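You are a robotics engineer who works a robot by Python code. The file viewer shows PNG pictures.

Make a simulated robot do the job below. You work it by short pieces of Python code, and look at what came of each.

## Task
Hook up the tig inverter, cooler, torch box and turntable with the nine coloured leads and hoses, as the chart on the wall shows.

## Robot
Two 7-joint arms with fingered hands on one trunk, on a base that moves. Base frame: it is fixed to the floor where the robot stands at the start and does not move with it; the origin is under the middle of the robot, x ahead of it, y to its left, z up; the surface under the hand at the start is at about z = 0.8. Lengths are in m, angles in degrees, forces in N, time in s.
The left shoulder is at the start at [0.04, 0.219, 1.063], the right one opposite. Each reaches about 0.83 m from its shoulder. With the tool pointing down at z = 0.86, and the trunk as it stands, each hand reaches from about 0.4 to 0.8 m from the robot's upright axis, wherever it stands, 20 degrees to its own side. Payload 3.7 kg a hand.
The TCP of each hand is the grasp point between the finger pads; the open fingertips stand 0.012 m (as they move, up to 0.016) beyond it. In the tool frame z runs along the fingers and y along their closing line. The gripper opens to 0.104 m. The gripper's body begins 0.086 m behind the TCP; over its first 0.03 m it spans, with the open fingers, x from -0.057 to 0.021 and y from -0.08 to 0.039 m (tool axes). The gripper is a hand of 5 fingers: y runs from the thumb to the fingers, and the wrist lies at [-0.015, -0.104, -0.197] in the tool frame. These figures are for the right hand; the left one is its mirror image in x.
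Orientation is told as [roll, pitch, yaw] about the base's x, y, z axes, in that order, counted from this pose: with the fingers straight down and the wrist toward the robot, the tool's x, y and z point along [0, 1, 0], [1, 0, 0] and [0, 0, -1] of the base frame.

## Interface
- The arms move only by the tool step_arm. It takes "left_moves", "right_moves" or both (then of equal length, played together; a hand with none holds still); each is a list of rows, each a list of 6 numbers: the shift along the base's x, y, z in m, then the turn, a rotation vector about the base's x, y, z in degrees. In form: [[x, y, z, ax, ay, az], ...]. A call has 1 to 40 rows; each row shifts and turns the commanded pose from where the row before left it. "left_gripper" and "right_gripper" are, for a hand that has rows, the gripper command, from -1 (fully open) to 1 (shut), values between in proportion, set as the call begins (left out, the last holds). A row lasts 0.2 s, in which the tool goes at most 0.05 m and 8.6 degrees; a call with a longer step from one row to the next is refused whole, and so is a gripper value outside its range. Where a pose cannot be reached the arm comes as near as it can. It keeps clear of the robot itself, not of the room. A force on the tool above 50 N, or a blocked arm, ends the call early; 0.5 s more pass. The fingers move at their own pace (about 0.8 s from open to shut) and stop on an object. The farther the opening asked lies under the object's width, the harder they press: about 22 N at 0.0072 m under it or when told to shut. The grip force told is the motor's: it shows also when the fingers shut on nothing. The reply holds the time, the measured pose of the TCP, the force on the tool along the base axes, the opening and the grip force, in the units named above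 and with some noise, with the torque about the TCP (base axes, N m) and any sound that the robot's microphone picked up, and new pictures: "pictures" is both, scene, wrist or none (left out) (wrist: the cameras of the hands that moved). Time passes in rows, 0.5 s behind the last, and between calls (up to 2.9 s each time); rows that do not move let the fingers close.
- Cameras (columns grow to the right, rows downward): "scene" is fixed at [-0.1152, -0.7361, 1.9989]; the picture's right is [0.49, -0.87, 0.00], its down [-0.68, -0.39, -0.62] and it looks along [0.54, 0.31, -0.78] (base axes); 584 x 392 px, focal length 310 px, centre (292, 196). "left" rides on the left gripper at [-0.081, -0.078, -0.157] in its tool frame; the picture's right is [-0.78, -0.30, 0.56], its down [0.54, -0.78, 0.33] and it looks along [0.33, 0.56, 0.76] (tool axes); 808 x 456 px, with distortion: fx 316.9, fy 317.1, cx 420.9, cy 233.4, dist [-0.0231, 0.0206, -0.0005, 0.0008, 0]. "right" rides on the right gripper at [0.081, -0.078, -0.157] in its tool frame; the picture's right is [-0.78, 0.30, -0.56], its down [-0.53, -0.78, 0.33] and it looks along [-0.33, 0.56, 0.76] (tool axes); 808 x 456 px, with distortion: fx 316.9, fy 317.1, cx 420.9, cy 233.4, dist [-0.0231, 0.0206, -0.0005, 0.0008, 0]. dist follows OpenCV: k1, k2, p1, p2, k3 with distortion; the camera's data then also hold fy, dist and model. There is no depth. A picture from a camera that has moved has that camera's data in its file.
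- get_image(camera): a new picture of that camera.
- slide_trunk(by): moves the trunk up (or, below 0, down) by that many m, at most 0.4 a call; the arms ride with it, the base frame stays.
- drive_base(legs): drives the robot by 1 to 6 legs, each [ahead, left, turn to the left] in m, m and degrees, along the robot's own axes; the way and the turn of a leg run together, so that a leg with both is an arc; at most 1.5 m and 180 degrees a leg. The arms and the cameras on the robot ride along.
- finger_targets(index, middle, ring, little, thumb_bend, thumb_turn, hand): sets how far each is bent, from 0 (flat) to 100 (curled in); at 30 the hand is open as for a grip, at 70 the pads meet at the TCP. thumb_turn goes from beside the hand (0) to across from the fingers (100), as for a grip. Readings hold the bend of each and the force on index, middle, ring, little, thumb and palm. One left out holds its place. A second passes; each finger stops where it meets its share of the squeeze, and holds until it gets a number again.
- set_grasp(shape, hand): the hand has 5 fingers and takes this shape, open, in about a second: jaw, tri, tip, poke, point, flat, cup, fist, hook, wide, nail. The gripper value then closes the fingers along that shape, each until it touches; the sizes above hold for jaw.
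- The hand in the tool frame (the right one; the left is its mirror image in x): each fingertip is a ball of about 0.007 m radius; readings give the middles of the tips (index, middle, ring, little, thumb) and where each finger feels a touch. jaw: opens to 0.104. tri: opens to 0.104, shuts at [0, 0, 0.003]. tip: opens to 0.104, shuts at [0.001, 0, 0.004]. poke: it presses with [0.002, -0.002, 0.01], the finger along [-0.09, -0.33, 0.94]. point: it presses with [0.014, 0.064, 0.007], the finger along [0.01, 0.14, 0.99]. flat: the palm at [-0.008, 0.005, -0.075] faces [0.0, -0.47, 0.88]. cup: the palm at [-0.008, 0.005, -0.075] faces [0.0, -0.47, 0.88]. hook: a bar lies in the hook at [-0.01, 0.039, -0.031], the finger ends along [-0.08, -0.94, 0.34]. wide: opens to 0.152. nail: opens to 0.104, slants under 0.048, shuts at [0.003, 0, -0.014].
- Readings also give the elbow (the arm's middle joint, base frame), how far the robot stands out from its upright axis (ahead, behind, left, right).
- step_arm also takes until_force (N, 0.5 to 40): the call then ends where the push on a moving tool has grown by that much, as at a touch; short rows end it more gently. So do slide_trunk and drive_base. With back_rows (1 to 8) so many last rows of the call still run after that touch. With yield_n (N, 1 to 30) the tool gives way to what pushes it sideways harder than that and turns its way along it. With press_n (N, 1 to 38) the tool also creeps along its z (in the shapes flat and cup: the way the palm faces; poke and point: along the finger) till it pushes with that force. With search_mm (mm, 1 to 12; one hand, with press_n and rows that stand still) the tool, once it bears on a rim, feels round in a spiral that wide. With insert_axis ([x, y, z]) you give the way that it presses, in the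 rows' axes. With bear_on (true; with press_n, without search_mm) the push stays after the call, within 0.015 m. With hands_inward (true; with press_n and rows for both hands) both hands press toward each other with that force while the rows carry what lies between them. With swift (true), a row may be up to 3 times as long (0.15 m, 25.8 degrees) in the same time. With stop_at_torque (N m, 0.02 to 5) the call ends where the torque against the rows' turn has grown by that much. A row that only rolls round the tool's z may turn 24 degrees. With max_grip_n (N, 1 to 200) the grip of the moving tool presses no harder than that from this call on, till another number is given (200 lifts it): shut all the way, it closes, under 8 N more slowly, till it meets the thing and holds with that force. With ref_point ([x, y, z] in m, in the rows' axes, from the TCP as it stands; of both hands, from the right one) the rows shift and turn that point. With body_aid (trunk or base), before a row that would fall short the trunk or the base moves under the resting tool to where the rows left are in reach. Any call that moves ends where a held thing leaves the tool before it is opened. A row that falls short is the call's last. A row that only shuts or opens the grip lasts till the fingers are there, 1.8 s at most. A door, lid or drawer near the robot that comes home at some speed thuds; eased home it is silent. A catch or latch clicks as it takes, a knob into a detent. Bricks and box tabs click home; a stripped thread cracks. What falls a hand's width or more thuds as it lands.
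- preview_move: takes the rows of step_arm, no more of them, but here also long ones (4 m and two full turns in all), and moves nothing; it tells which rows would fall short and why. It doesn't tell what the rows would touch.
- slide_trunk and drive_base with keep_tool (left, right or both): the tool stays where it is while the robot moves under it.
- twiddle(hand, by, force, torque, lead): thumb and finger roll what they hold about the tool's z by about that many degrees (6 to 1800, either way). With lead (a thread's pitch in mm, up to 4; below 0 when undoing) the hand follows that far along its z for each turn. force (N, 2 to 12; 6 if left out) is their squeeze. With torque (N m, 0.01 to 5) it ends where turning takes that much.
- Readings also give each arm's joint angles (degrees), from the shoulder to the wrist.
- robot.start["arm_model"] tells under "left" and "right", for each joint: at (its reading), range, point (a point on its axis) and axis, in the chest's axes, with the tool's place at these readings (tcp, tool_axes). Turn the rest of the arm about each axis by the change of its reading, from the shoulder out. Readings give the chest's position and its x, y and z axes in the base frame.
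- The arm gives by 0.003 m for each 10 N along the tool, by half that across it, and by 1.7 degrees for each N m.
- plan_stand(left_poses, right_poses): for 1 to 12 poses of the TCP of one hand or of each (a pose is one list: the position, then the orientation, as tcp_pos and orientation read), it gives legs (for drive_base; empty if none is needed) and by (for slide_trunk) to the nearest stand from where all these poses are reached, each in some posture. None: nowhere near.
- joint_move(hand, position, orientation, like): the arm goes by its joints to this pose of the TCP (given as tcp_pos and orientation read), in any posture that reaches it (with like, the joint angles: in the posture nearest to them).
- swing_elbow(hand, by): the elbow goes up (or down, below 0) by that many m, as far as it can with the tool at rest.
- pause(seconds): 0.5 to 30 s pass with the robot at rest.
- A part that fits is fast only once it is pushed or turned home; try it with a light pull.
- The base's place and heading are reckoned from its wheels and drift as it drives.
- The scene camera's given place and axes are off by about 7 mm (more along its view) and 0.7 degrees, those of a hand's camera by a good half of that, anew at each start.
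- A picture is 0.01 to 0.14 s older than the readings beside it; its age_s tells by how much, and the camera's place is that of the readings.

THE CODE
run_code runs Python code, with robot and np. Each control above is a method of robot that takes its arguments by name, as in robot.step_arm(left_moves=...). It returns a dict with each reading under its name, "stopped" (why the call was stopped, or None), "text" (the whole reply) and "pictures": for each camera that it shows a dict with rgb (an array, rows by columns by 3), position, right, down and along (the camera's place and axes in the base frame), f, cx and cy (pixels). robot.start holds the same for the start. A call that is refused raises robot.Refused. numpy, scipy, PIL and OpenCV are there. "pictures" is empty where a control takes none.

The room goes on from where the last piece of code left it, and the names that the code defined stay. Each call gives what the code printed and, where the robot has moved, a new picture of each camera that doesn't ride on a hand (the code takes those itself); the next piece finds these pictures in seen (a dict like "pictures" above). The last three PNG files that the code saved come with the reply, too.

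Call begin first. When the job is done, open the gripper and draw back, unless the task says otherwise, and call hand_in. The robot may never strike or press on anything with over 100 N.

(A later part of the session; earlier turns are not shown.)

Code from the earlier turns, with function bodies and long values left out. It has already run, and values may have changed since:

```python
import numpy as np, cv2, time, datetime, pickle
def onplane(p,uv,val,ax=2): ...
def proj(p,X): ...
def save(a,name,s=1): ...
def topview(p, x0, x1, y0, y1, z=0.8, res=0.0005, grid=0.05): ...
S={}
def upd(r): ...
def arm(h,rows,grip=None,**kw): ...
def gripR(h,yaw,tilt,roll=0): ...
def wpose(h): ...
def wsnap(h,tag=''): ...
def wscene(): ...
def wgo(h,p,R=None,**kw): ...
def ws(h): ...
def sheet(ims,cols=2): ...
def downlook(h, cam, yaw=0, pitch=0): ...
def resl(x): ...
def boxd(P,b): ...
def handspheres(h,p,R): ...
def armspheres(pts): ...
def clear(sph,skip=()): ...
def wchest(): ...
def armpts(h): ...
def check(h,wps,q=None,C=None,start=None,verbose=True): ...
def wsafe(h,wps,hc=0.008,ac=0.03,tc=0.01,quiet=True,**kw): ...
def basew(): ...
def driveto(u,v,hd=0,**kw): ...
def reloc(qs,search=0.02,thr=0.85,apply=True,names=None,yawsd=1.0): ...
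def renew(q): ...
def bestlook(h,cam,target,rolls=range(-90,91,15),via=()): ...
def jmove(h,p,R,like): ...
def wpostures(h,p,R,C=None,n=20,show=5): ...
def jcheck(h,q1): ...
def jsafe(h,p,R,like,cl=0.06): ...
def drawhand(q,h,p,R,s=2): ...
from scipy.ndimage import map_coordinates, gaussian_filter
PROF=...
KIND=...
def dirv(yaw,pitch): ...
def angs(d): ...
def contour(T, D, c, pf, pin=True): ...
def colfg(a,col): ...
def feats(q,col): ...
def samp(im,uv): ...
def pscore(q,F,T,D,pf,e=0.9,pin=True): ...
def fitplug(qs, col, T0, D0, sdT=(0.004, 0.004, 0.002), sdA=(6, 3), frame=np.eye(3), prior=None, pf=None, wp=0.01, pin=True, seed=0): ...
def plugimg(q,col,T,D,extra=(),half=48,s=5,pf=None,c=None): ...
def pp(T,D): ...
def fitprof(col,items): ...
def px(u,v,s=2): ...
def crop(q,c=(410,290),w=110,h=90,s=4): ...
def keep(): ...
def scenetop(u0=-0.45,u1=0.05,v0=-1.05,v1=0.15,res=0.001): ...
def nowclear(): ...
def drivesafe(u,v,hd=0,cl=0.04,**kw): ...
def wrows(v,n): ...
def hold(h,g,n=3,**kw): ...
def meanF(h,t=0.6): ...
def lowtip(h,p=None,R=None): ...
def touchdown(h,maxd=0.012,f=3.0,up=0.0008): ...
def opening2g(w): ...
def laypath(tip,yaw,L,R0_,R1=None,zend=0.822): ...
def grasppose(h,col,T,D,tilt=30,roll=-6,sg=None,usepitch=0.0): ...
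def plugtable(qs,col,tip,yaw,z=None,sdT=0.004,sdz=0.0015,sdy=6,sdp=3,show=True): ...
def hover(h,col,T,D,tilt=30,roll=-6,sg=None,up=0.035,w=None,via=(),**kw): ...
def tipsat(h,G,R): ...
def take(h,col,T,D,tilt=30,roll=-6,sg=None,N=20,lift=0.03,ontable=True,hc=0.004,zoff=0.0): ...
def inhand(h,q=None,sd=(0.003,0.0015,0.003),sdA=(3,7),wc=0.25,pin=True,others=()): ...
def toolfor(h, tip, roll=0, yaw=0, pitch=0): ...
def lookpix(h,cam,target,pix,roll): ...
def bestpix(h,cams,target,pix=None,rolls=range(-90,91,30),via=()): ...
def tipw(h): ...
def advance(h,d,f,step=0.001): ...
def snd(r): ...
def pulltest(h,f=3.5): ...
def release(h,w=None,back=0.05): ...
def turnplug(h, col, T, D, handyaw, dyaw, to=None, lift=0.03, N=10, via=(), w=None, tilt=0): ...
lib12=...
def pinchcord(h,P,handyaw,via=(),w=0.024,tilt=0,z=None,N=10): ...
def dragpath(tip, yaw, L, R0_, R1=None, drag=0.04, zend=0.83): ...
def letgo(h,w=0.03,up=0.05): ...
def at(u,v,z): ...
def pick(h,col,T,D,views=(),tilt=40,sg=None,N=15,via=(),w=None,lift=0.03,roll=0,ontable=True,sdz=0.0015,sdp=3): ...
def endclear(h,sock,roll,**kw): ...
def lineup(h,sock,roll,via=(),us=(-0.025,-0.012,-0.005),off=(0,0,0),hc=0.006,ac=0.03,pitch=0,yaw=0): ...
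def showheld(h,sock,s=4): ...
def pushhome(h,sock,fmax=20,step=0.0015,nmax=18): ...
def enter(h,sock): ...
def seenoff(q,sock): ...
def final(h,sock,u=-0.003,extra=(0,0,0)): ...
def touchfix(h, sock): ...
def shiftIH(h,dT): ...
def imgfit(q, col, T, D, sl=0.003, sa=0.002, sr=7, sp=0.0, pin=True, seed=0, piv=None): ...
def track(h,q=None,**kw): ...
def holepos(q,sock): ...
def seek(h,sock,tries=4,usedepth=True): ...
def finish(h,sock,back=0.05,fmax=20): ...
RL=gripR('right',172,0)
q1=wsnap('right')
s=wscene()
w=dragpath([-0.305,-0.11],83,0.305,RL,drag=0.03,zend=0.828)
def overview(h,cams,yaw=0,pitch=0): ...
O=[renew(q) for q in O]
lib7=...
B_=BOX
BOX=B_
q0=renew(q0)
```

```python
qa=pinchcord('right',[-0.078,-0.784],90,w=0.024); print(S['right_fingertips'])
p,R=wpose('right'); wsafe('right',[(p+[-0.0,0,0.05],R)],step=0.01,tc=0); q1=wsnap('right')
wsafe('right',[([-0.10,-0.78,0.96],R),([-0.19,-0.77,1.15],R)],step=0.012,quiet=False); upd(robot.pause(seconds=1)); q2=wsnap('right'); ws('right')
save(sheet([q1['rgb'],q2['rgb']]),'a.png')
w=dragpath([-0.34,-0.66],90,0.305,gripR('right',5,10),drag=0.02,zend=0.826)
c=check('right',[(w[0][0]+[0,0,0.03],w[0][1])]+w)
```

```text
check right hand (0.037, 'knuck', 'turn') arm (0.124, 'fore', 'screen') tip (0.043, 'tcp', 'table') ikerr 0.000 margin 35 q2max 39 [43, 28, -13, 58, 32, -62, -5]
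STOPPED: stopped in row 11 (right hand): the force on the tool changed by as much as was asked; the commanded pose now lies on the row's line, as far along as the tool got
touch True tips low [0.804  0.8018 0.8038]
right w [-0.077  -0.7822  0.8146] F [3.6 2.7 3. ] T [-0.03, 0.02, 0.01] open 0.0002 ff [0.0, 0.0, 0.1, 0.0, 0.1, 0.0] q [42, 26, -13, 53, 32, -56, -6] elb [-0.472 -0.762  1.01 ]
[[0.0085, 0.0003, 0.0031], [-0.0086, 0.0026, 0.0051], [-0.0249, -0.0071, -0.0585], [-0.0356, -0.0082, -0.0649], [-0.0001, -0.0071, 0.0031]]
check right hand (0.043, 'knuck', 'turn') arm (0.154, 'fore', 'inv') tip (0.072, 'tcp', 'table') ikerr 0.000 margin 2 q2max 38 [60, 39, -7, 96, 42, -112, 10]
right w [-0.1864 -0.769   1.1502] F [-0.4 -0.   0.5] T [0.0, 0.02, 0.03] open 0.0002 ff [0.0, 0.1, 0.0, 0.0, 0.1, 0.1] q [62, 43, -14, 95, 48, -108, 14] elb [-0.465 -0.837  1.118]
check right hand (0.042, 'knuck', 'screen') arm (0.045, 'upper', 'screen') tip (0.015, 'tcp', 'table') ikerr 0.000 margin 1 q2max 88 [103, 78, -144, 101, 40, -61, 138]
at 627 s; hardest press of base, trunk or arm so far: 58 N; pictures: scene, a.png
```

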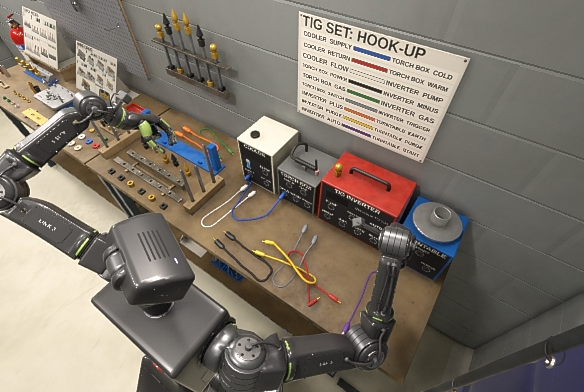

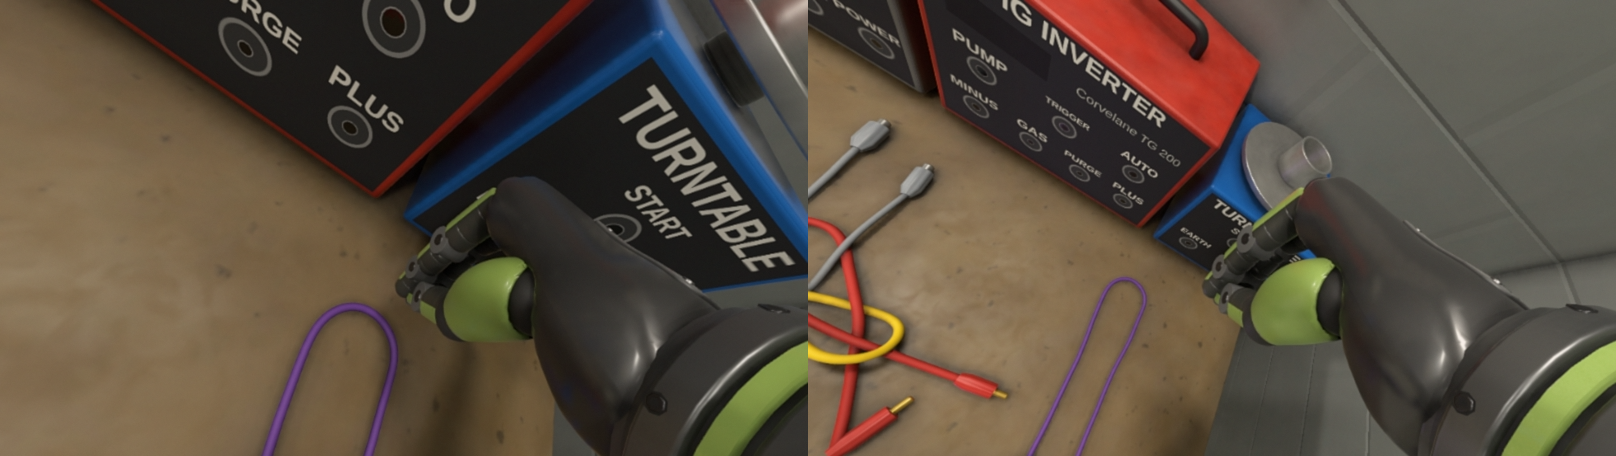

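```python
lib12+=r'''
def pinchpress(h,P,handyaw,via=(),w=0.024,tilt=0,press=5,N=10,roll=0):
    R=gripR(h,handyaw,tilt,roll); G=np.array([P[0],P[1],0.819])
    wsafe(h,list(via)+[(G+[0,0,0.035],R)],grip=opening2g(w),quiet=False,step=0.03)
    wsafe(h,[(G,R)],step=0.01,tc=-1); touchdown(h,0.012,f=3,up=0)
    arm(h,[[0]*6]*4,press_n=press); print('pressed',lowtip(h)); qa=wsnap(h)
    arm(h,[[0]*6]*5,grip=1,max_grip_n=N,press_n=press); ws(h); print(S[h+'_fingertips']); return qa
'''
open('lib12.py','w').write(lib12); exec(lib12)
hold('right',opening2g(0.024),2)
wsafe('right',[([-0.12,-0.79,0.92],gripR('right',90,0))],quiet=False); q0=wsnap('right')
im=np.array(topview(q0,-0.16,-0.04,-0.85,-0.72,z=0.803,res=0.00027,grid=0.02))
qa=pinchpress('right',[-0.078,-0.784],90)
p,R=wpose('right'); wgo('right',p+[0,0,0.012],R,step=0.004); wgo('right',p+[0,0,0.05],R,step=0.01); q1=wsnap('right')
save(sheet([im,crop(qa,w=60,h=60),crop(q1,w=60,h=60)],3),'a.png')
```

```text
check right hand (0.079, 'knuck', 'turn') arm (0.147, 'upper', 'screen') tip (0.109, 'tcp', 'table') ikerr 0.000 margin 9 q2max 43 [40, 38, -16, 77, 39, -73, 4]
check right hand (0.037, 'knuck', 'turn') arm (0.147, 'fore', 'turn') tip (0.043, 'tcp', 'table') ikerr 0.000 margin 46 q2max 38 [45, 32, -23, 58, 39, -59, 0]
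STOPPED: stopped in row 8 (right hand): the force on the tool changed by as much as was asked; the commanded pose now lies on the row's line, as far along as the tool got
touch True tips low [0.8012 0.7999 0.8045]
pressed [0.8003 0.8008 0.8016]
right w [-0.0796 -0.7827  0.8137] F [-1.3  0.7  5.2] T [0.03, 0.06, 0.01] open 0.0001 ff [0.0, 0.1, 0.0, 0.0, 0.0, 0.0] q [44, 30, -23, 53, 38, -54, -2] elb [-0.476 -0.778  1.023]
[[0.0101, 0.0028, 0.0045], [-0.0079, 0.0023, 0.0051], [-0.0249, -0.0072, -0.0552], [-0.0363, -0.008, -0.0622], [0.0003, -0.0101, 0.0045]]
at 642 s; hardest press of base, trunk or arm so far: 58 N; pictures: scene, a.png
```

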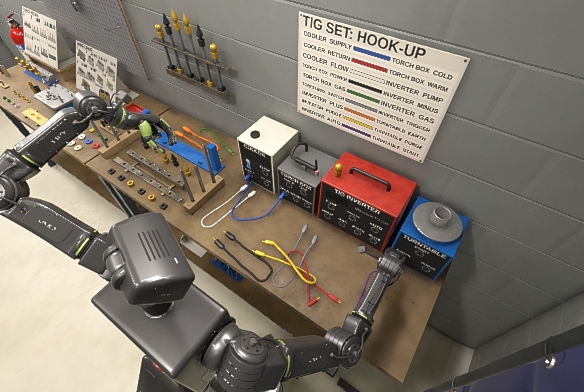

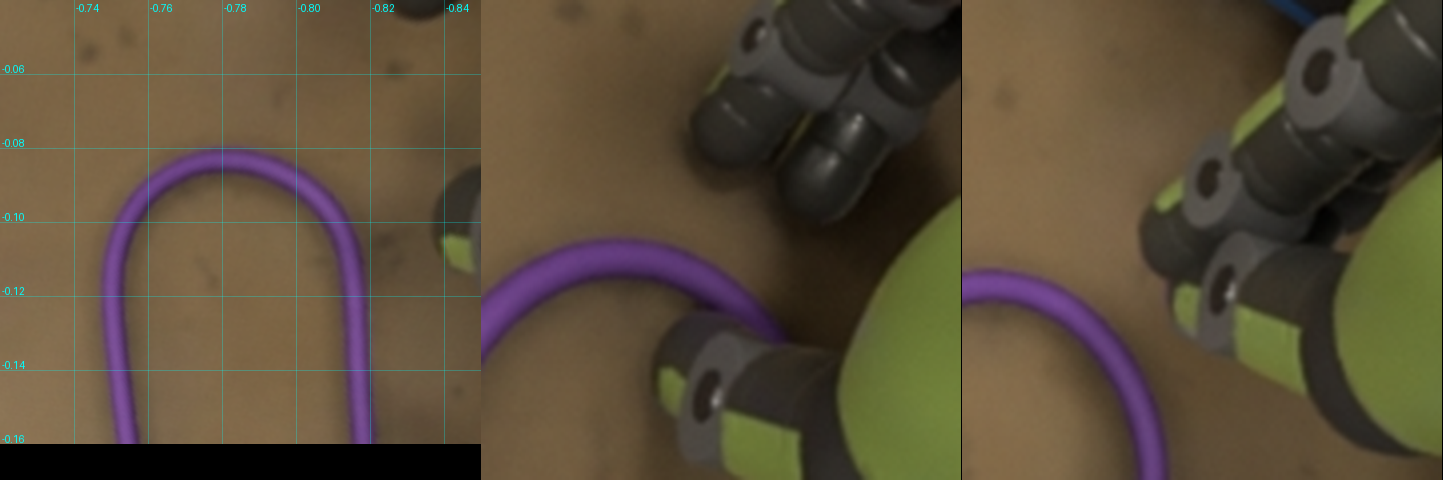

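```python
hold('right',opening2g(0.032),2)
wsafe('right',[([-0.25,-0.80,0.92],gripR('right',100,0))],quiet=False)
drivesafe(-0.84,-0.40,0); ws('right'); q0=wsnap('right'); reloc([q0],thr=0.8); q0=renew(q0)
wsafe('right',[([-0.33,-0.82,0.91],gripR('right',160,0))],quiet=False); q1=wsnap('right'); ws('right')
save(sheet([topview(q,-0.43,-0.23,-0.90,-0.66,z=0.809,res=0.0004,grid=0.02) for q in (q0,q1)]),'a.png')
```

```text
check right hand (0.058, 'knuck', 'turn') arm (0.095, 'upper', 'screen') tip (0.057, 'tcp', 'table') ikerr 0.000 margin 38 q2max 57 [11, 58, -3, 105, 57, -69, 5]
drive clearance (0.094, 'right upper', 'screen')
base [-0.839 -0.399  0.157]
right w [-0.3648 -0.7935  0.9216] F [0.1 0.1 0.5] T [0.0, 0.0, 0.0] open 0.0283 ff [0.1, 0.0, 0.0, 0.0, 0.0, 0.1] q [11, 58, -3, 106, 57, -69, 6] elb [-0.744 -0.884  1.047]
reloc n=4 rms 0.06 px  du -0.2 dv 0.2 mm yaw 0.14 dz -0.2 ['EARTH', 'PLUS', 'START', 'TPURGE']
check right hand (0.067, 'wrist', 'screen') arm (0.075, 'fore', 'screen') tip (0.099, 'tcp', 'table') ikerr 0.000 margin 22 q2max 58 [44, 49, -20, 58, 86, -93, -78]
right w [-0.3296 -0.8209  0.9064] F [0.6 0.  0.3] T [-0.01, 0.03, 0.05] open 0.0283 ff [0.0, 0.0, 0.0, 0.1, 0.0, 0.1] q [44, 49, -19, 59, 85, -92, -78] elb [-0.634 -0.851  1.069]
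at 652 s; hardest press of base, trunk or arm so far: 58 N; pictures: scene, a.png
```

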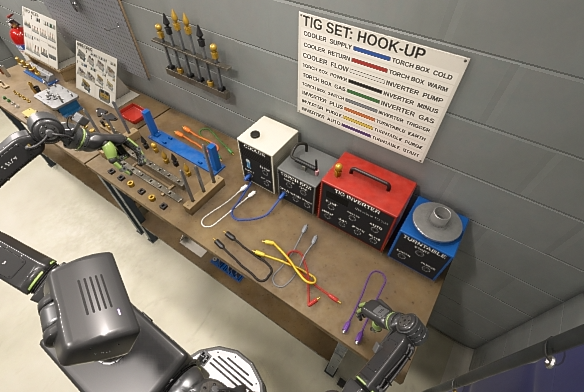

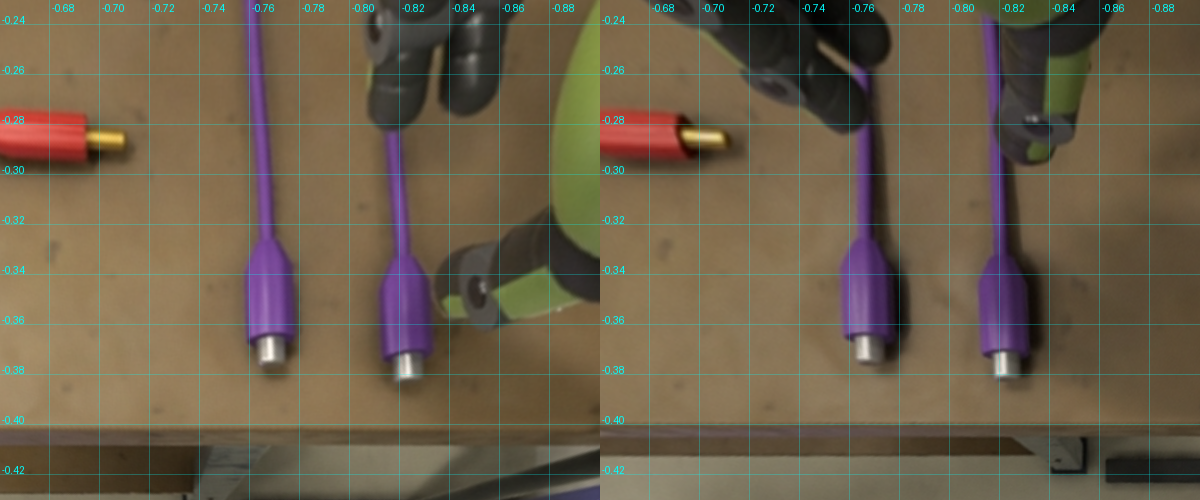

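```python
PROF['signal']=[0.011,0.0056,0.0098,0.028,0.012,0.004,0.003]; keep()
TA,DA=plugtable([q0,q1],'purple',[-0.376,-0.769],183)
qh=hover('right','purple',TA,DA,tilt=0,roll=0,sg=0.026)
qa=take('right','purple',TA,DA,tilt=0,roll=0,sg=0.026,N=12)
q,T,D=inhand('right'); im=plugimg(q,'purple',T,D,half=56,s=4)
wsafe('right',[([-0.30,-0.76,0.95],gripR('right',165,0)),([-0.27,-0.74,1.15],gripR('right',130,0))],step=0.015,ang=5,quiet=False); ws('right'); q2=wsnap('right')
save(sheet([im,q2['rgb']]),'a.png')
c=check('right',[([-0.28,-0.70,1.42],gripR('right',100,25))])
```

```text
purple tip [-0.376  -0.7684  0.8104] yaw -177.9 pitch 1.3 score 0.94
check right hand (0.076, 'wrist', 'screen') arm (0.084, 'fore', 'screen') tip (0.037, 'tcp', 'table') ikerr 0.000 margin 18 q2max 47 [43, 43, -25, 57, 85, -97, -95]
right w [-0.3513 -0.7661  0.8489] F [0.4 0.  1.6] T [-0.02, -0.01, 0.0] open 0.0307 ff [0.1, 0.0, 0.0, 0.0, 0.0, 0.1] q [42, 43, -25, 58, 85, -97, -94] elb [-0.627 -0.829  1.046]
STOPPED: stopped in row 10 (right hand): the force on the tool changed by as much as was asked; the commanded pose now lies on the row's line, as far along as the tool got
touch True tips low [0.8016 0.8002 0.802 ]
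right w [-0.3478 -0.7683  0.8123] F [0.6 0.8 0.8] T [0.01, -0.01, -0.02] open 0.0111 ff [7.8, 5.0, 0.0, 0.1, 12.3, 0.0] q [42, 40, -26, 51, 83, -94, -100] elb [-0.618 -0.814  1.042]
tips [[0.0093, 0.0109, 0.005], [-0.0088, 0.0133, 0.0027], [-0.0006, -0.0158, 0.0027]]
right w [-0.3498 -0.7685  0.8439] F [-0.3 -0.  -0.4] T [0.0, 0.0, -0.03] open 0.0111 ff [7.3, 5.0, 0.0, 0.0, 12.2, 0.0] q [42, 42, -25, 56, 84, -97, -96] elb [-0.621 -0.824  1.049]
inhand [ 0.0249 -0.0047  0.0024] tilt -2.8 skew -6.7 moved mm [-3.3 -5.8  0.5] score 0.56 gaps [13.8 14.  14. ] s [17.4 35.6 24. ] | world tip [-0.3753 -0.7746  0.8407] yaw -171.0 pitch 2.9
check right hand (0.09, 'curl', 'table') arm (0.126, 'fore', 'screen') tip (0.05, 'tcp', 'table') ikerr 0.000 margin 14 q2max 44 [72, 42, -23, 72, 71, -101, -25]
right w [-0.2684 -0.7397  1.1495] F [ 0.2  0.  -0.3] T [0.01, -0.01, 0.0] open 0.0104 ff [7.4, 4.4, 0.0, 0.0, 11.8, 0.1] q [72, 42, -22, 73, 70, -101, -25] elb [-0.559 -0.821  1.151]
check right hand (0.171, 'wrist', 'screen') arm (0.169, 'upper', 'screen') tip (0.278, 'tcp', 'inv') ikerr 0.000 margin 3 q2max 40 [123, 24, -29, 19, 58, -108, 0]
at 668 s; hardest press of base, trunk or arm so far: 58 N; pictures: scene, a.png
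```

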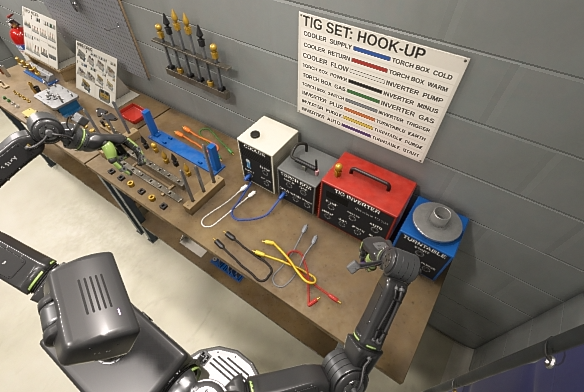

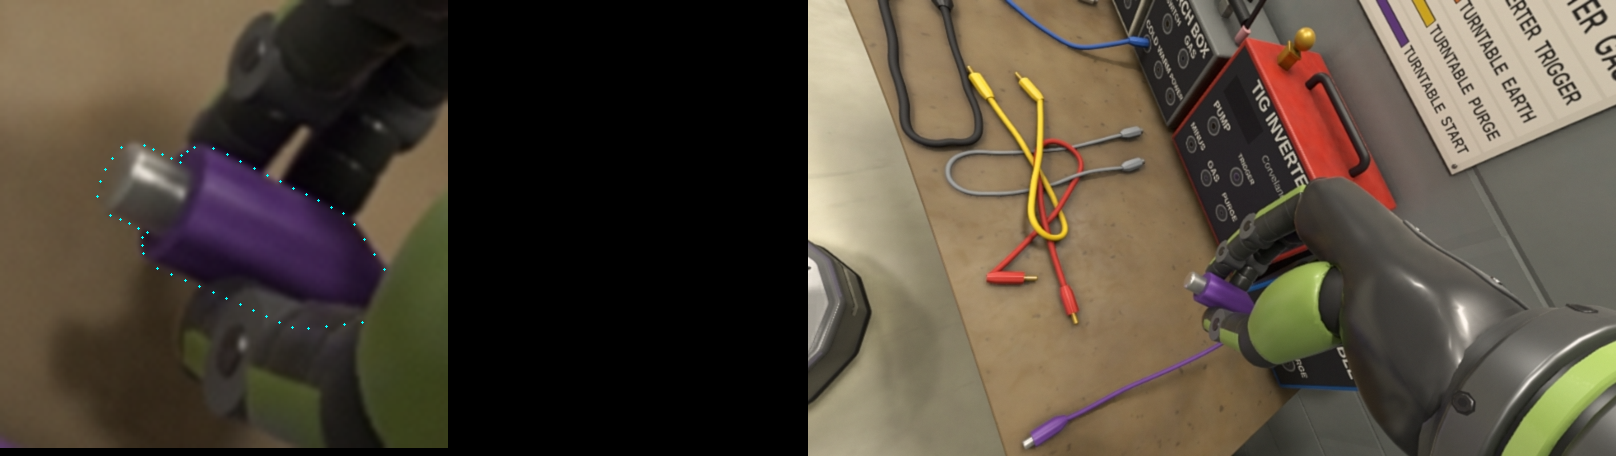

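```python
RP=gripR('right',90,20)
wsafe('right',[([-0.30,-0.76,1.28],gripR('right',110,10)),([-0.33,-0.72,1.42],RP)],step=0.015,ang=5,quiet=False); upd(robot.pause(seconds=2)); ws('right'); q2=wsnap('right'); s=wscene()
save(sheet([q2['rgb'],crop(s,c=(350,290),w=76,h=76,s=3)]),'a.png')
```

```text
check right hand (0.148, 'wrist', 'screen') arm (0.155, 'fore', 'screen') tip (0.281, 'tcp', 'inv') ikerr 0.000 margin 1 q2max 41 [116, 38, -40, 53, 71, -114, 22]
right w [-0.3311 -0.7191  1.4199] F [ 0.7  0.4 -0.7] T [0.06, 0.01, 0.01] open 0.0107 ff [6.9, 5.5, 0.1, 0.0, 12.3, 0.0] q [121, 41, -52, 54, 82, -109, 24] elb [-0.589 -0.812  1.351]
at 675 s; hardest press of base, trunk or arm so far: 58 N; pictures: scene, a.png
```

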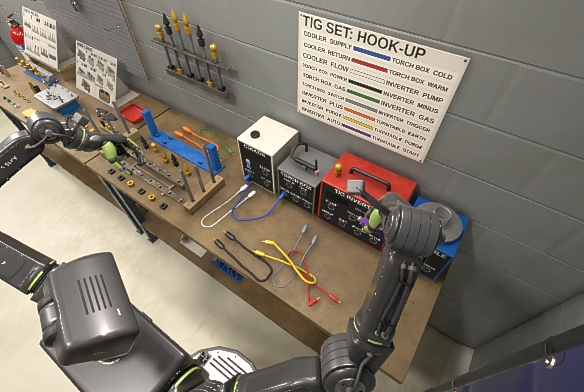

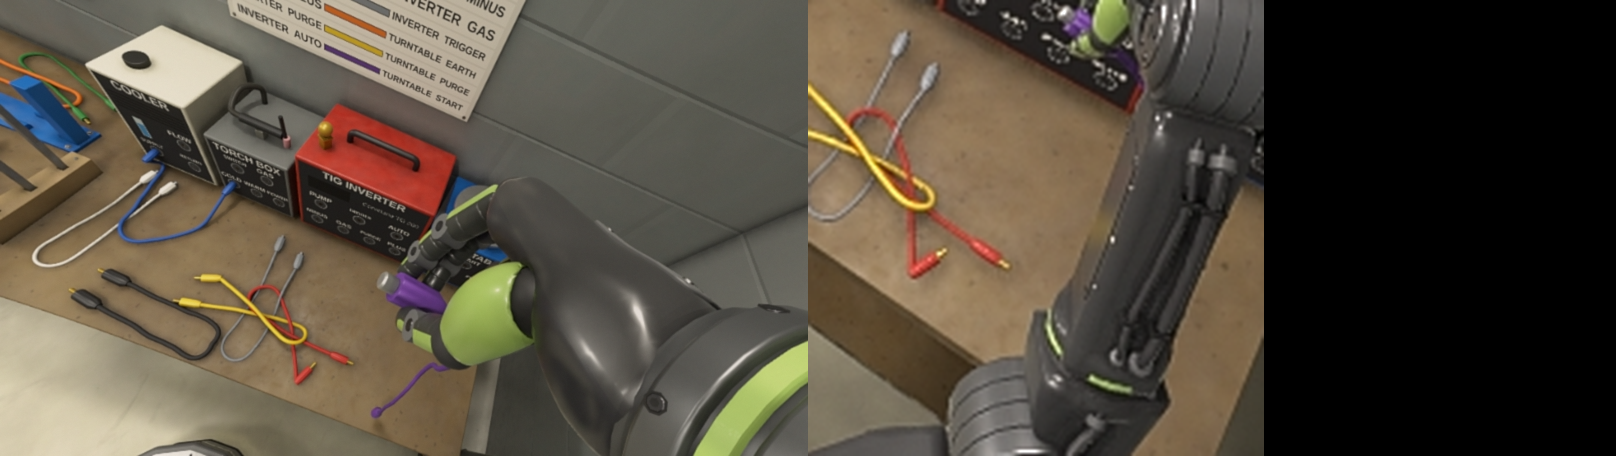

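```python
for z in [0.85,0.9,0.95]: print(onplane(q2,(377,412),z))
RQ=gripR('right',90,0)
w=[([-0.345,-0.665,1.39],RP),([-0.35,-0.70,1.345],gripR('right',90,15)),([-0.355,-0.80,1.29],gripR('right',90,10)),([-0.36,-0.89,1.20],gripR('right',85,5)),([-0.36,-0.94,1.09],gripR('right',80,0))]
w2=[([-0.32,-0.92,1.01],gripR('right',80,0)),([-0.305,-0.85,0.93],gripR('right',85,0)),([-0.305,-0.77,0.86],RQ),([-0.31,-0.745,0.83],RQ)]
c=check('right',w+w2)
wsafe('right',w[:3],step=0.015,ang=5,quiet=False); q3=wsnap('right'); ws('right')
save(q3['rgb'],'a.png')
```

```text
[-0.3629 -0.7926  0.85  ]
[-0.3661 -0.7861  0.9   ]
[-0.3693 -0.7796  0.95  ]
check right hand (0.048, 'knuck', 'screen') arm (0.057, 'upper', 'screen') tip (0.019, 'tcp', 'table') ikerr 0.000 margin 6 q2max 84 [53, 63, -75, 93, 46, -43, 46]
check right hand (0.141, 'wrist', 'screen') arm (0.096, 'upper', 'screen') tip (0.243, 'tcp', 'screen') ikerr 0.000 margin 6 q2max 63 [102, 63, -51, 80, 84, -102, 20]
right w [-0.3544 -0.7994  1.2912] F [ 0.6 -0.8 -1.2] T [0.02, 0.0, 0.03] open 0.0098 ff [7.4, 4.5, 0.0, 0.1, 11.8, 0.1] q [106, 64, -56, 81, 86, -100, 21] elb [-0.651 -0.897  1.265]
at 684 s; hardest press of base, trunk or arm so far: 58 N; pictures: scene, a.png
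```

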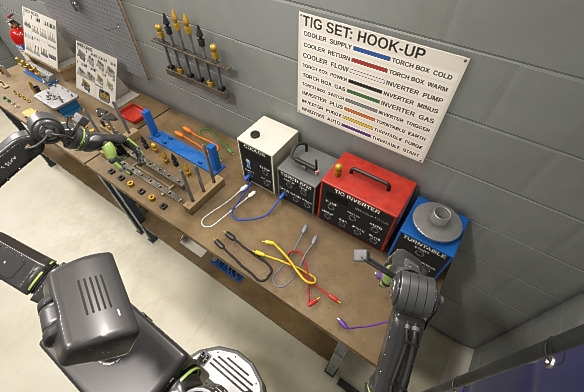

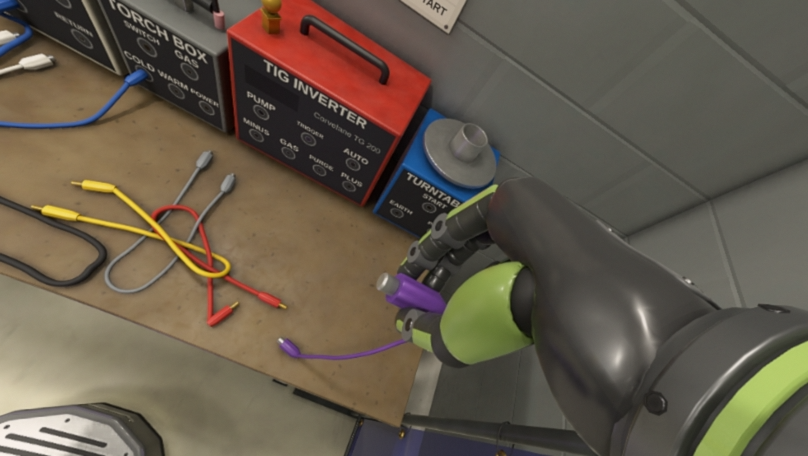

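```python
wsafe('right',[([-0.345,-0.84,1.17],gripR('right',90,5))],step=0.015,quiet=False); upd(robot.swing_elbow(hand='right',by=-0.07)); ws('right')
wsafe('right',[([-0.33,-0.83,1.05],RQ),([-0.315,-0.77,0.93],RQ)],step=0.015,quiet=False); q3=wsnap('right'); ws('right'); s=wscene()
save(sheet([q3['rgb'],crop(s,c=(360,315),w=76,h=76,s=3)]),'a.png')
```

```text
check right hand (0.118, 'wrist', 'screen') arm (0.068, 'upper', 'screen') tip (0.202, 'tcp', 'screen') ikerr 0.000 margin 17 q2max 75 [89, 76, -60, 90, 85, -82, 15]
right w [-0.3471 -0.8403  1.171 ] F [-0.2 -0.4  0. ] T [0.02, -0.01, 0.03] open 0.0098 ff [7.3, 4.3, 0.0, 0.0, 11.5, 0.0] q [61, 63, -15, 91, 69, -100, 12] elb [-0.654 -0.897  1.155]
check right hand (0.121, 'wrist', 'screen') arm (0.086, 'upper', 'screen') tip (0.119, 'tcp', 'table') ikerr 0.000 margin 17 q2max 64 [29, 55, -21, 100, 48, -71, 22]
right w [-0.3143 -0.7718  0.9298] F [ 0.3 -0.5  0.5] T [0.02, -0.01, -0.04] open 0.0099 ff [6.8, 5.4, 0.1, 0.0, 11.9, 0.0] q [28, 56, -21, 100, 48, -71, 22] elb [-0.693 -0.873  1.06 ]
at 693 s; hardest press of base, trunk or arm so far: 58 N; pictures: scene, a.png
```

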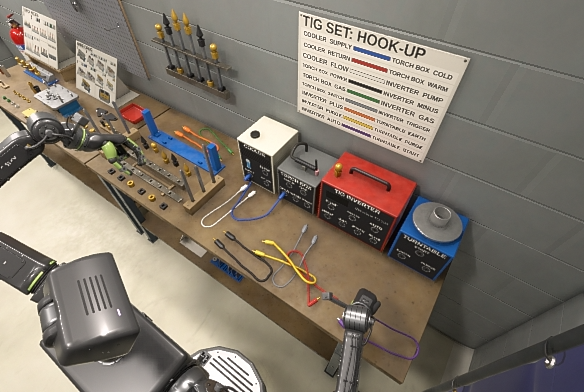

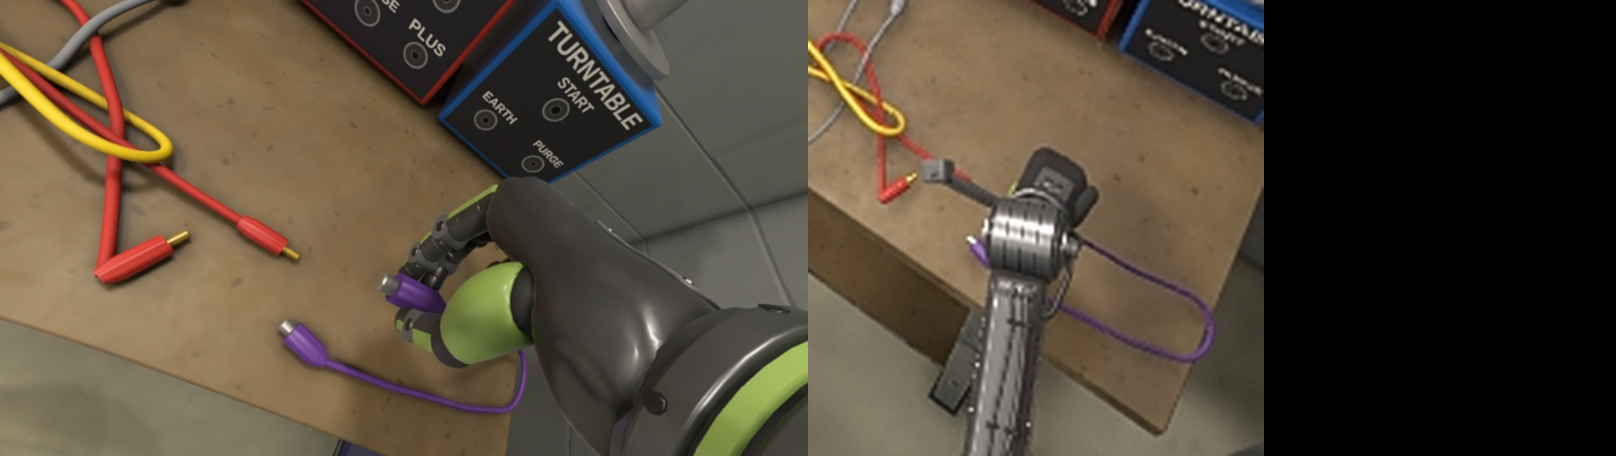

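```python
print(onplane(q3,(283,325),0.81),onplane(q3,(325,362),0.81))
wsafe('right',[([-0.30,-0.755,0.85],RQ),([-0.30,-0.755,0.821],RQ)],step=0.012,tc=0); touchdown('right',0.012,f=2.5,up=0); letgo('right',0.03,0.06)
wsafe('right',[([-0.26,-0.70,0.93],gripR('right',85,5))],quiet=False); q1=wsnap('right')
drivesafe(-0.78,-0.28,0); q2=wsnap('right'); reloc([q2],thr=0.8); q2=renew(q2)
wsafe('right',[([-0.20,-0.62,0.93],gripR('right',100,5))],quiet=False); q3=wsnap('right'); ws('right')
save(sheet([topview(q,-0.38,-0.14,-0.68,-0.38,z=0.805,res=0.0004,grid=0.02) for q in (q1,q3)]),'a.png')
```

```text
[-0.3422 -0.7275  0.81  ] [-0.3541 -0.7725  0.81  ]
STOPPED: stopped in row 11 (right hand): the force on the tool changed by as much as was asked; the commanded pose now lies on the row's line, as far along as the tool got
touch True tips low [0.8011 0.8015 0.8034]
check right hand (0.113, 'curl', 'table') arm (0.141, 'upper', 'screen') tip (0.073, 'tcp', 'table') ikerr 0.000 margin 39 q2max 47 [39, 41, -26, 93, 39, -76, 29]
drive clearance (0.109, 'right tcp', 'table')
base [-0.775 -0.28  -0.08 ]
reloc n=7 rms 0.03 px  du 1.2 dv 2.8 mm yaw 0.12 dz 0.4 ['AUTO', 'IGAS', 'IPURGE', 'MINUS', 'PUMP', 'START', 'TRIGGER']
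check right hand (0.153, 'knuck', 'inv') arm (0.224, 'fore', 'table') tip (0.119, 'tcp', 'table') ikerr 0.000 margin 41 q2max 45 [40, 45, -24, 84, 55, -70, 5]
right w [-0.2023 -0.6201  0.929 ] F [0.2 0.1 0.1] T [0.0, -0.05, -0.03] open 0.0295 ff [0.0, 0.1, 0.0, 0.0, 0.1, 0.0] q [39, 46, -24, 85, 55, -70, 5] elb [-0.58  -0.721  1.045]
at 707 s; hardest press of base, trunk or arm so far: 58 N; pictures: scene, a.png
```

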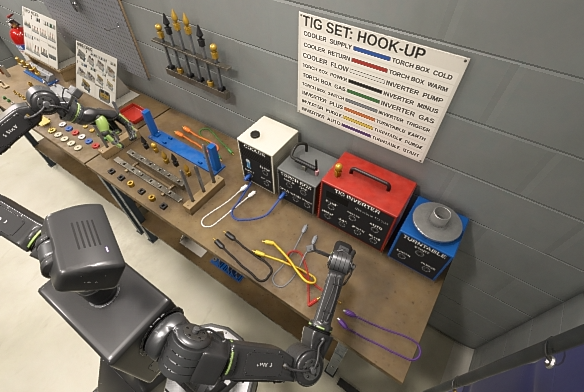

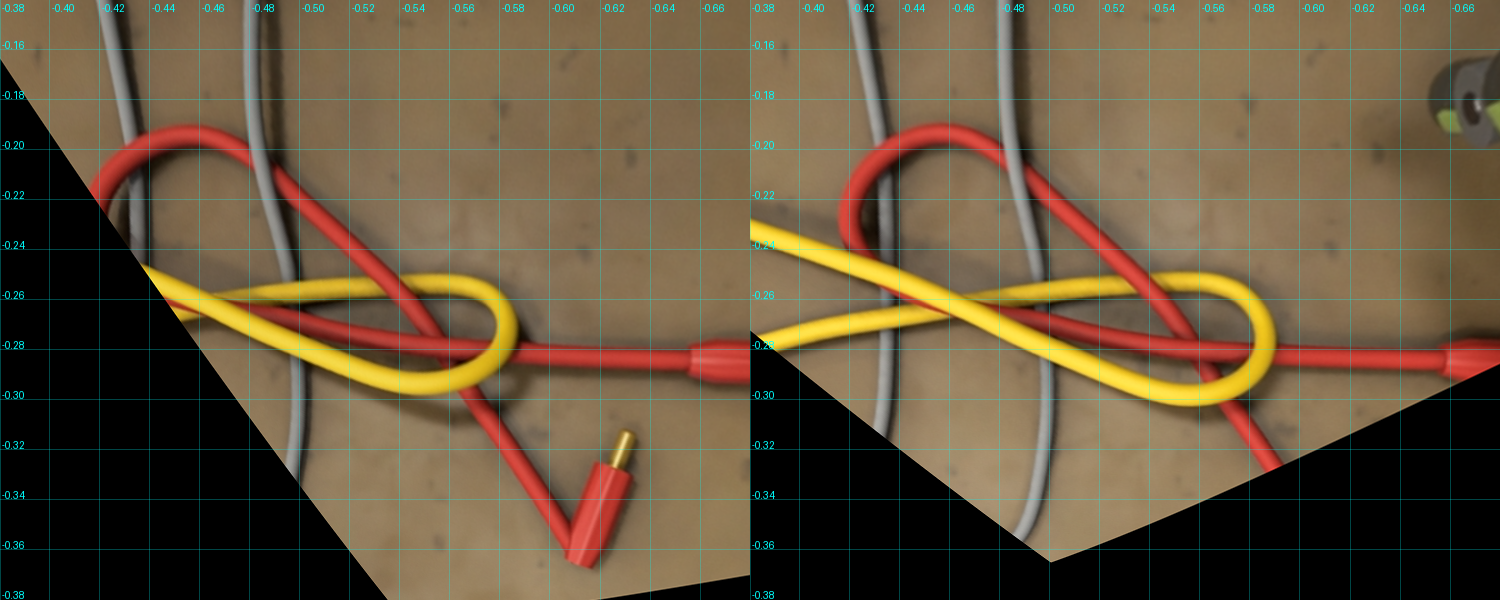

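```python
lib15=r'''
def cordpt(qs,col,P,tan,zr=(0.80,0.86),lat=0.02):
    # centre of a cord near P that runs along yaw tan: search across and in height, for the colour in all views
    t=dirv(tan,0); n=np.cross([0,0,1],t); rc=PROF[KIND[col]][6]
    A,Z=np.meshgrid(np.arange(-lat,lat,0.0005),np.arange(zr[0],zr[1],0.0005)); X=np.array([P[0],P[1],0])+A.reshape(-1,1)*n+Z.reshape(-1,1)*[0,0,1]
    sc=1
    for q in qs:
        f=gaussian_filter(colfg(q['rgb'].astype(np.float32),col),0.5*rc*q['f']/np.linalg.norm(X.mean(0)-q['position'])*1.3)
        sc=sc*np.mean([samp(f,proj(q,X+t*s)) for s in(-0.003,0,0.003)],0)
    w=np.maximum(sc-0.85*sc.max(),0); Xm=(X*w[:,None]).sum(0)/w.sum()
    print(col,'cord',Xm.round(4),'sd z %.4f'%np.sqrt((w*(X[:,2]-Xm[2])**2).sum()/w.sum()),'score %.2f'%sc.max()); return Xm
'''
open('lib15.py','w').write(lib15); exec(lib15)
wsafe('right',[([-0.25,-0.55,0.91],gripR('right',60,10))],quiet=False); q4=wsnap('right')
wsafe('right',[([-0.22,-0.74,0.92],gripR('right',100,10))],quiet=False); q5=wsnap('right')
YA=cordpt([q3,q4,q5],'yellow',[-0.275,-0.585],0)
YA2=cordpt([q3,q5],'yellow',[-0.275,-0.585],0)
RA=cordpt([q3,q4,q5],'red',[-0.282,-0.61],90)
save(sheet([plugimg(q,'yellow',YA,dirv(0,0),extra=[YA,RA],half=50,s=4) for q in (q3,q4,q5)],3),'a.png')
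```

```text
check right hand (0.134, 'curl', 'table') arm (0.204, 'fore', 'table') tip (0.099, 'tcp', 'table') ikerr 0.000 margin 26 q2max 45 [28, 37, -25, 108, 20, -89, 62]
check right hand (0.134, 'curl', 'table') arm (0.192, 'fore', 'screen') tip (0.099, 'tcp', 'table') ikerr 0.000 margin 30 q2max 53 [38, 52, -17, 67, 73, -68, -17]
yellow cord [-0.275  -0.584   0.8215] sd z 0.0018 score 0.33
yellow cord [-0.275  -0.5844  0.8229] sd z 0.0022 score 0.68
<string>:10: RuntimeWarning: invalid value encountered in divide
red cord [nan nan nan] sd z nan score 0.00
at 712 s; hardest press of base, trunk or arm so far: 58 N; pictures: scene, a.png
```

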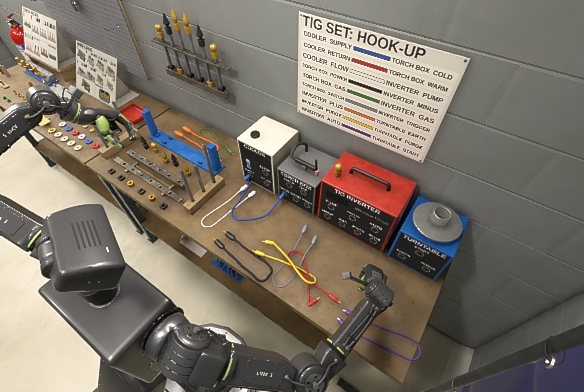

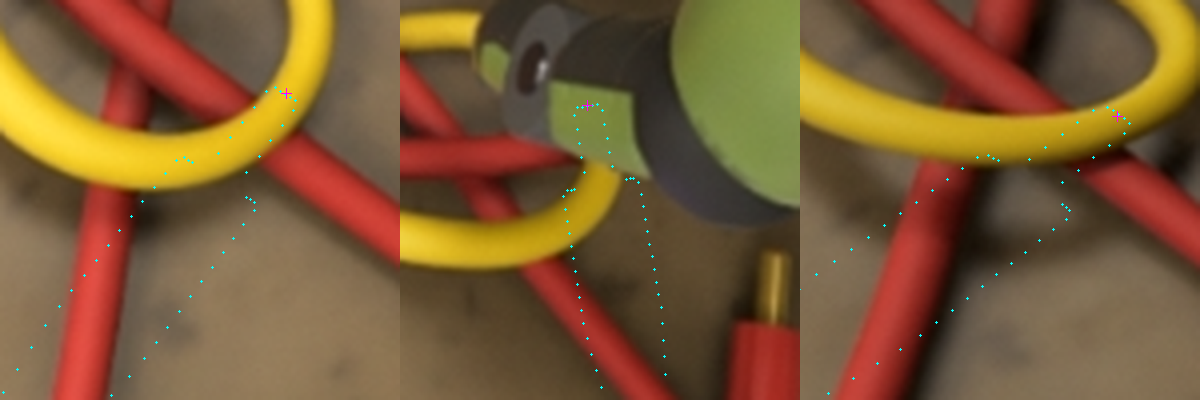

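```python
qa=pinchcord('right',[-0.274,-0.584],5,z=0.822,w=0.024,via=[([-0.25,-0.62,0.92],gripR('right',45,5))]); print(S['right_fingertips'])
p,R=wpose('right'); wsafe('right',[(p+[0.005,-0.01,0.02],R),([-0.25,-0.68,0.86],gripR('right',10,5))],step=0.01,tc=0,quiet=False); q1=wsnap('right'); s=wscene(); print(meanF('right'))
save(sheet([crop(qa,w=60,h=57),q1['rgb'],crop(s,c=(310,275),w=60,h=57,s=4)],3)[:, :], 'a.png',0.8)
```

```text
check right hand (0.09, 'curl', 'table') arm (0.18, 'fore', 'table') tip (0.05, 'tcp', 'table') ikerr 0.000 margin 1 q2max 53 [53, 36, -63, 88, 30, -114, 122]
right w [-0.2742 -0.5835  0.8261] F [-1.2 -1.2  0.8] T [-0.02, 0.0, 0.02] open 0.0001 ff [0.0, 0.0, 0.0, 0.0, 0.0, 0.0] q [49, 35, -62, 85, 27, -110, 122] elb [-0.525 -0.666  1.044]
[[0.0084, -0.0002, 0.0035], [-0.0068, 0.0062, 0.0056], [-0.025, -0.0071, -0.0605], [-0.0356, -0.008, -0.0659], [0.0003, -0.007, 0.0042]]
check right hand (0.065, 'curl', 'table') arm (0.179, 'fore', 'table') tip (0.025, 'tcp', 'table') ikerr 0.000 margin 3 q2max 47 [50, 48, -59, 86, 28, -97, 112]
[-0.1492  0.5712 -0.69  ]
at 723 s; hardest press of base, trunk or arm so far: 58 N; pictures: scene, a.png
```

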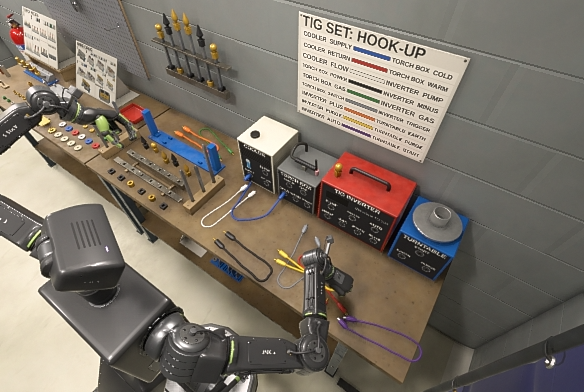

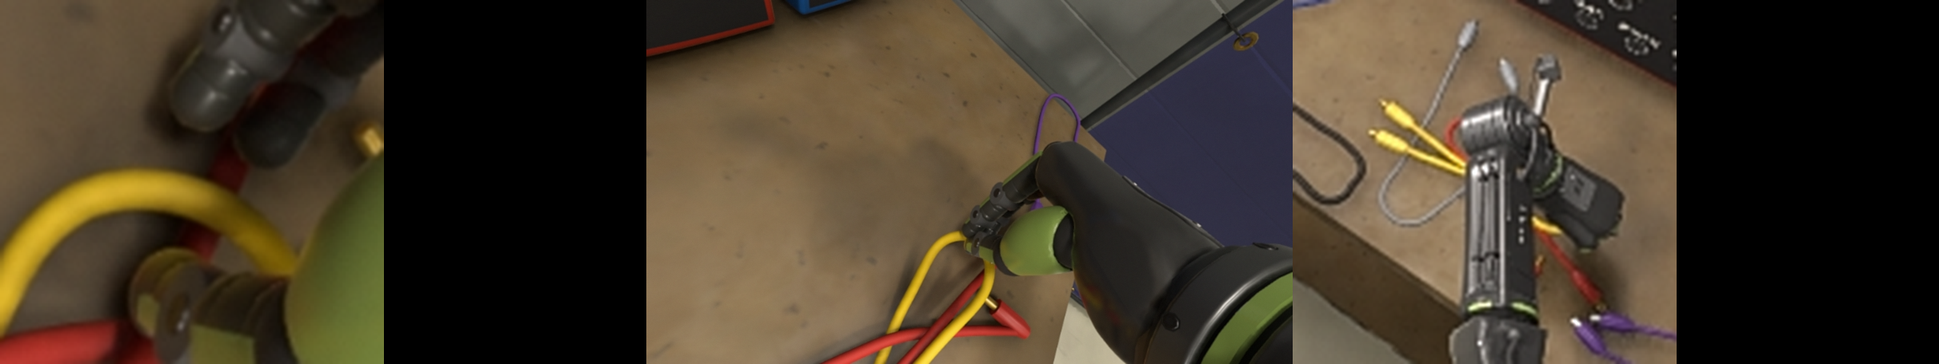

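```python
wsafe('right',[([-0.22,-0.66,0.96],gripR('right',30,5))],step=0.012,ang=4,quiet=False); q1=wsnap('right')
wsafe('right',[([-0.19,-0.63,1.07],gripR('right',55,5))],step=0.012,ang=4,quiet=False); q2=wsnap('right'); print(meanF('right'))
save(sheet([q1['rgb'],q2['rgb']]),'a.png')
```

```text
check right hand (0.102, 'curl', 'table') arm (0.217, 'fore', 'table') tip (0.065, 'tcp', 'table') ikerr 0.000 margin 17 q2max 51 [60, 51, -57, 93, 34, -96, 92]
check right hand (0.164, 'knuck', 'inv') arm (0.247, 'upper', 'screen') tip (0.168, 'tcp', 'table') ikerr 0.000 margin 19 q2max 51 [72, 51, -54, 91, 46, -92, 64]
[ 0.2955 -0.0701 -0.67  ]
at 729 s; hardest press of base, trunk or arm so far: 58 N; pictures: scene, a.png
```

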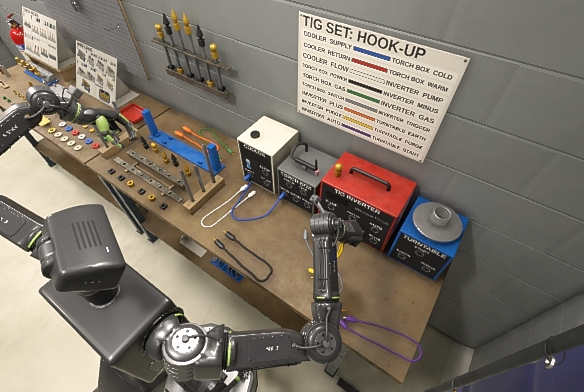

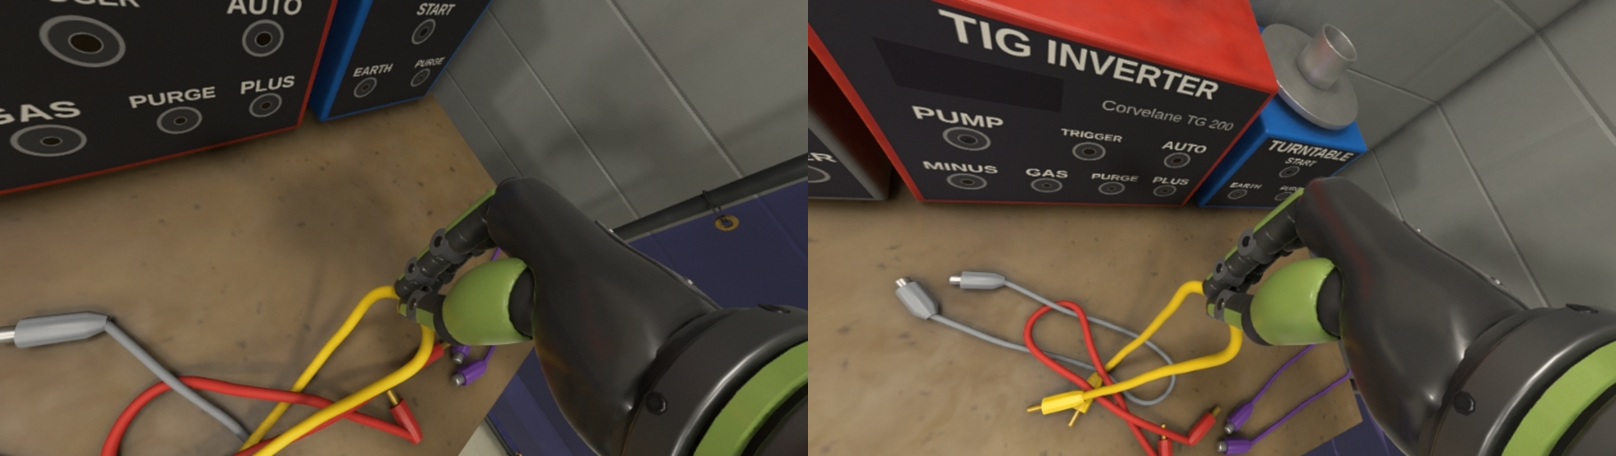

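```python
wsafe('right',[([-0.17,-0.63,1.14],gripR('right',65,5))],step=0.01,ang=4,quiet=False); q1=wsnap('right'); print(meanF('right'))
wsafe('right',[([-0.15,-0.66,1.20],gripR('right',70,5))],step=0.01,ang=4,quiet=False); upd(robot.pause(seconds=1)); q2=wsnap('right'); print(meanF('right'))
save(sheet([q1['rgb'],q2['rgb']]),'a.png')
```

```text
check right hand (0.166, 'knuck', 'inv') arm (0.252, 'upper', 'screen') tip (0.174, 'tcp', 'inv') ikerr 0.000 margin 22 q2max 50 [82, 48, -52, 81, 52, -93, 48]
[-0.0404 -0.1431 -0.94  ]
check right hand (0.186, 'knuck', 'inv') arm (0.268, 'upper', 'screen') tip (0.176, 'tcp', 'inv') ikerr 0.000 margin 22 q2max 46 [91, 43, -51, 65, 54, -93, 32]
[ 0.0871  0.046  -0.96  ]
at 737 s; hardest press of base, trunk or arm so far: 58 N; pictures: scene, a.png
```

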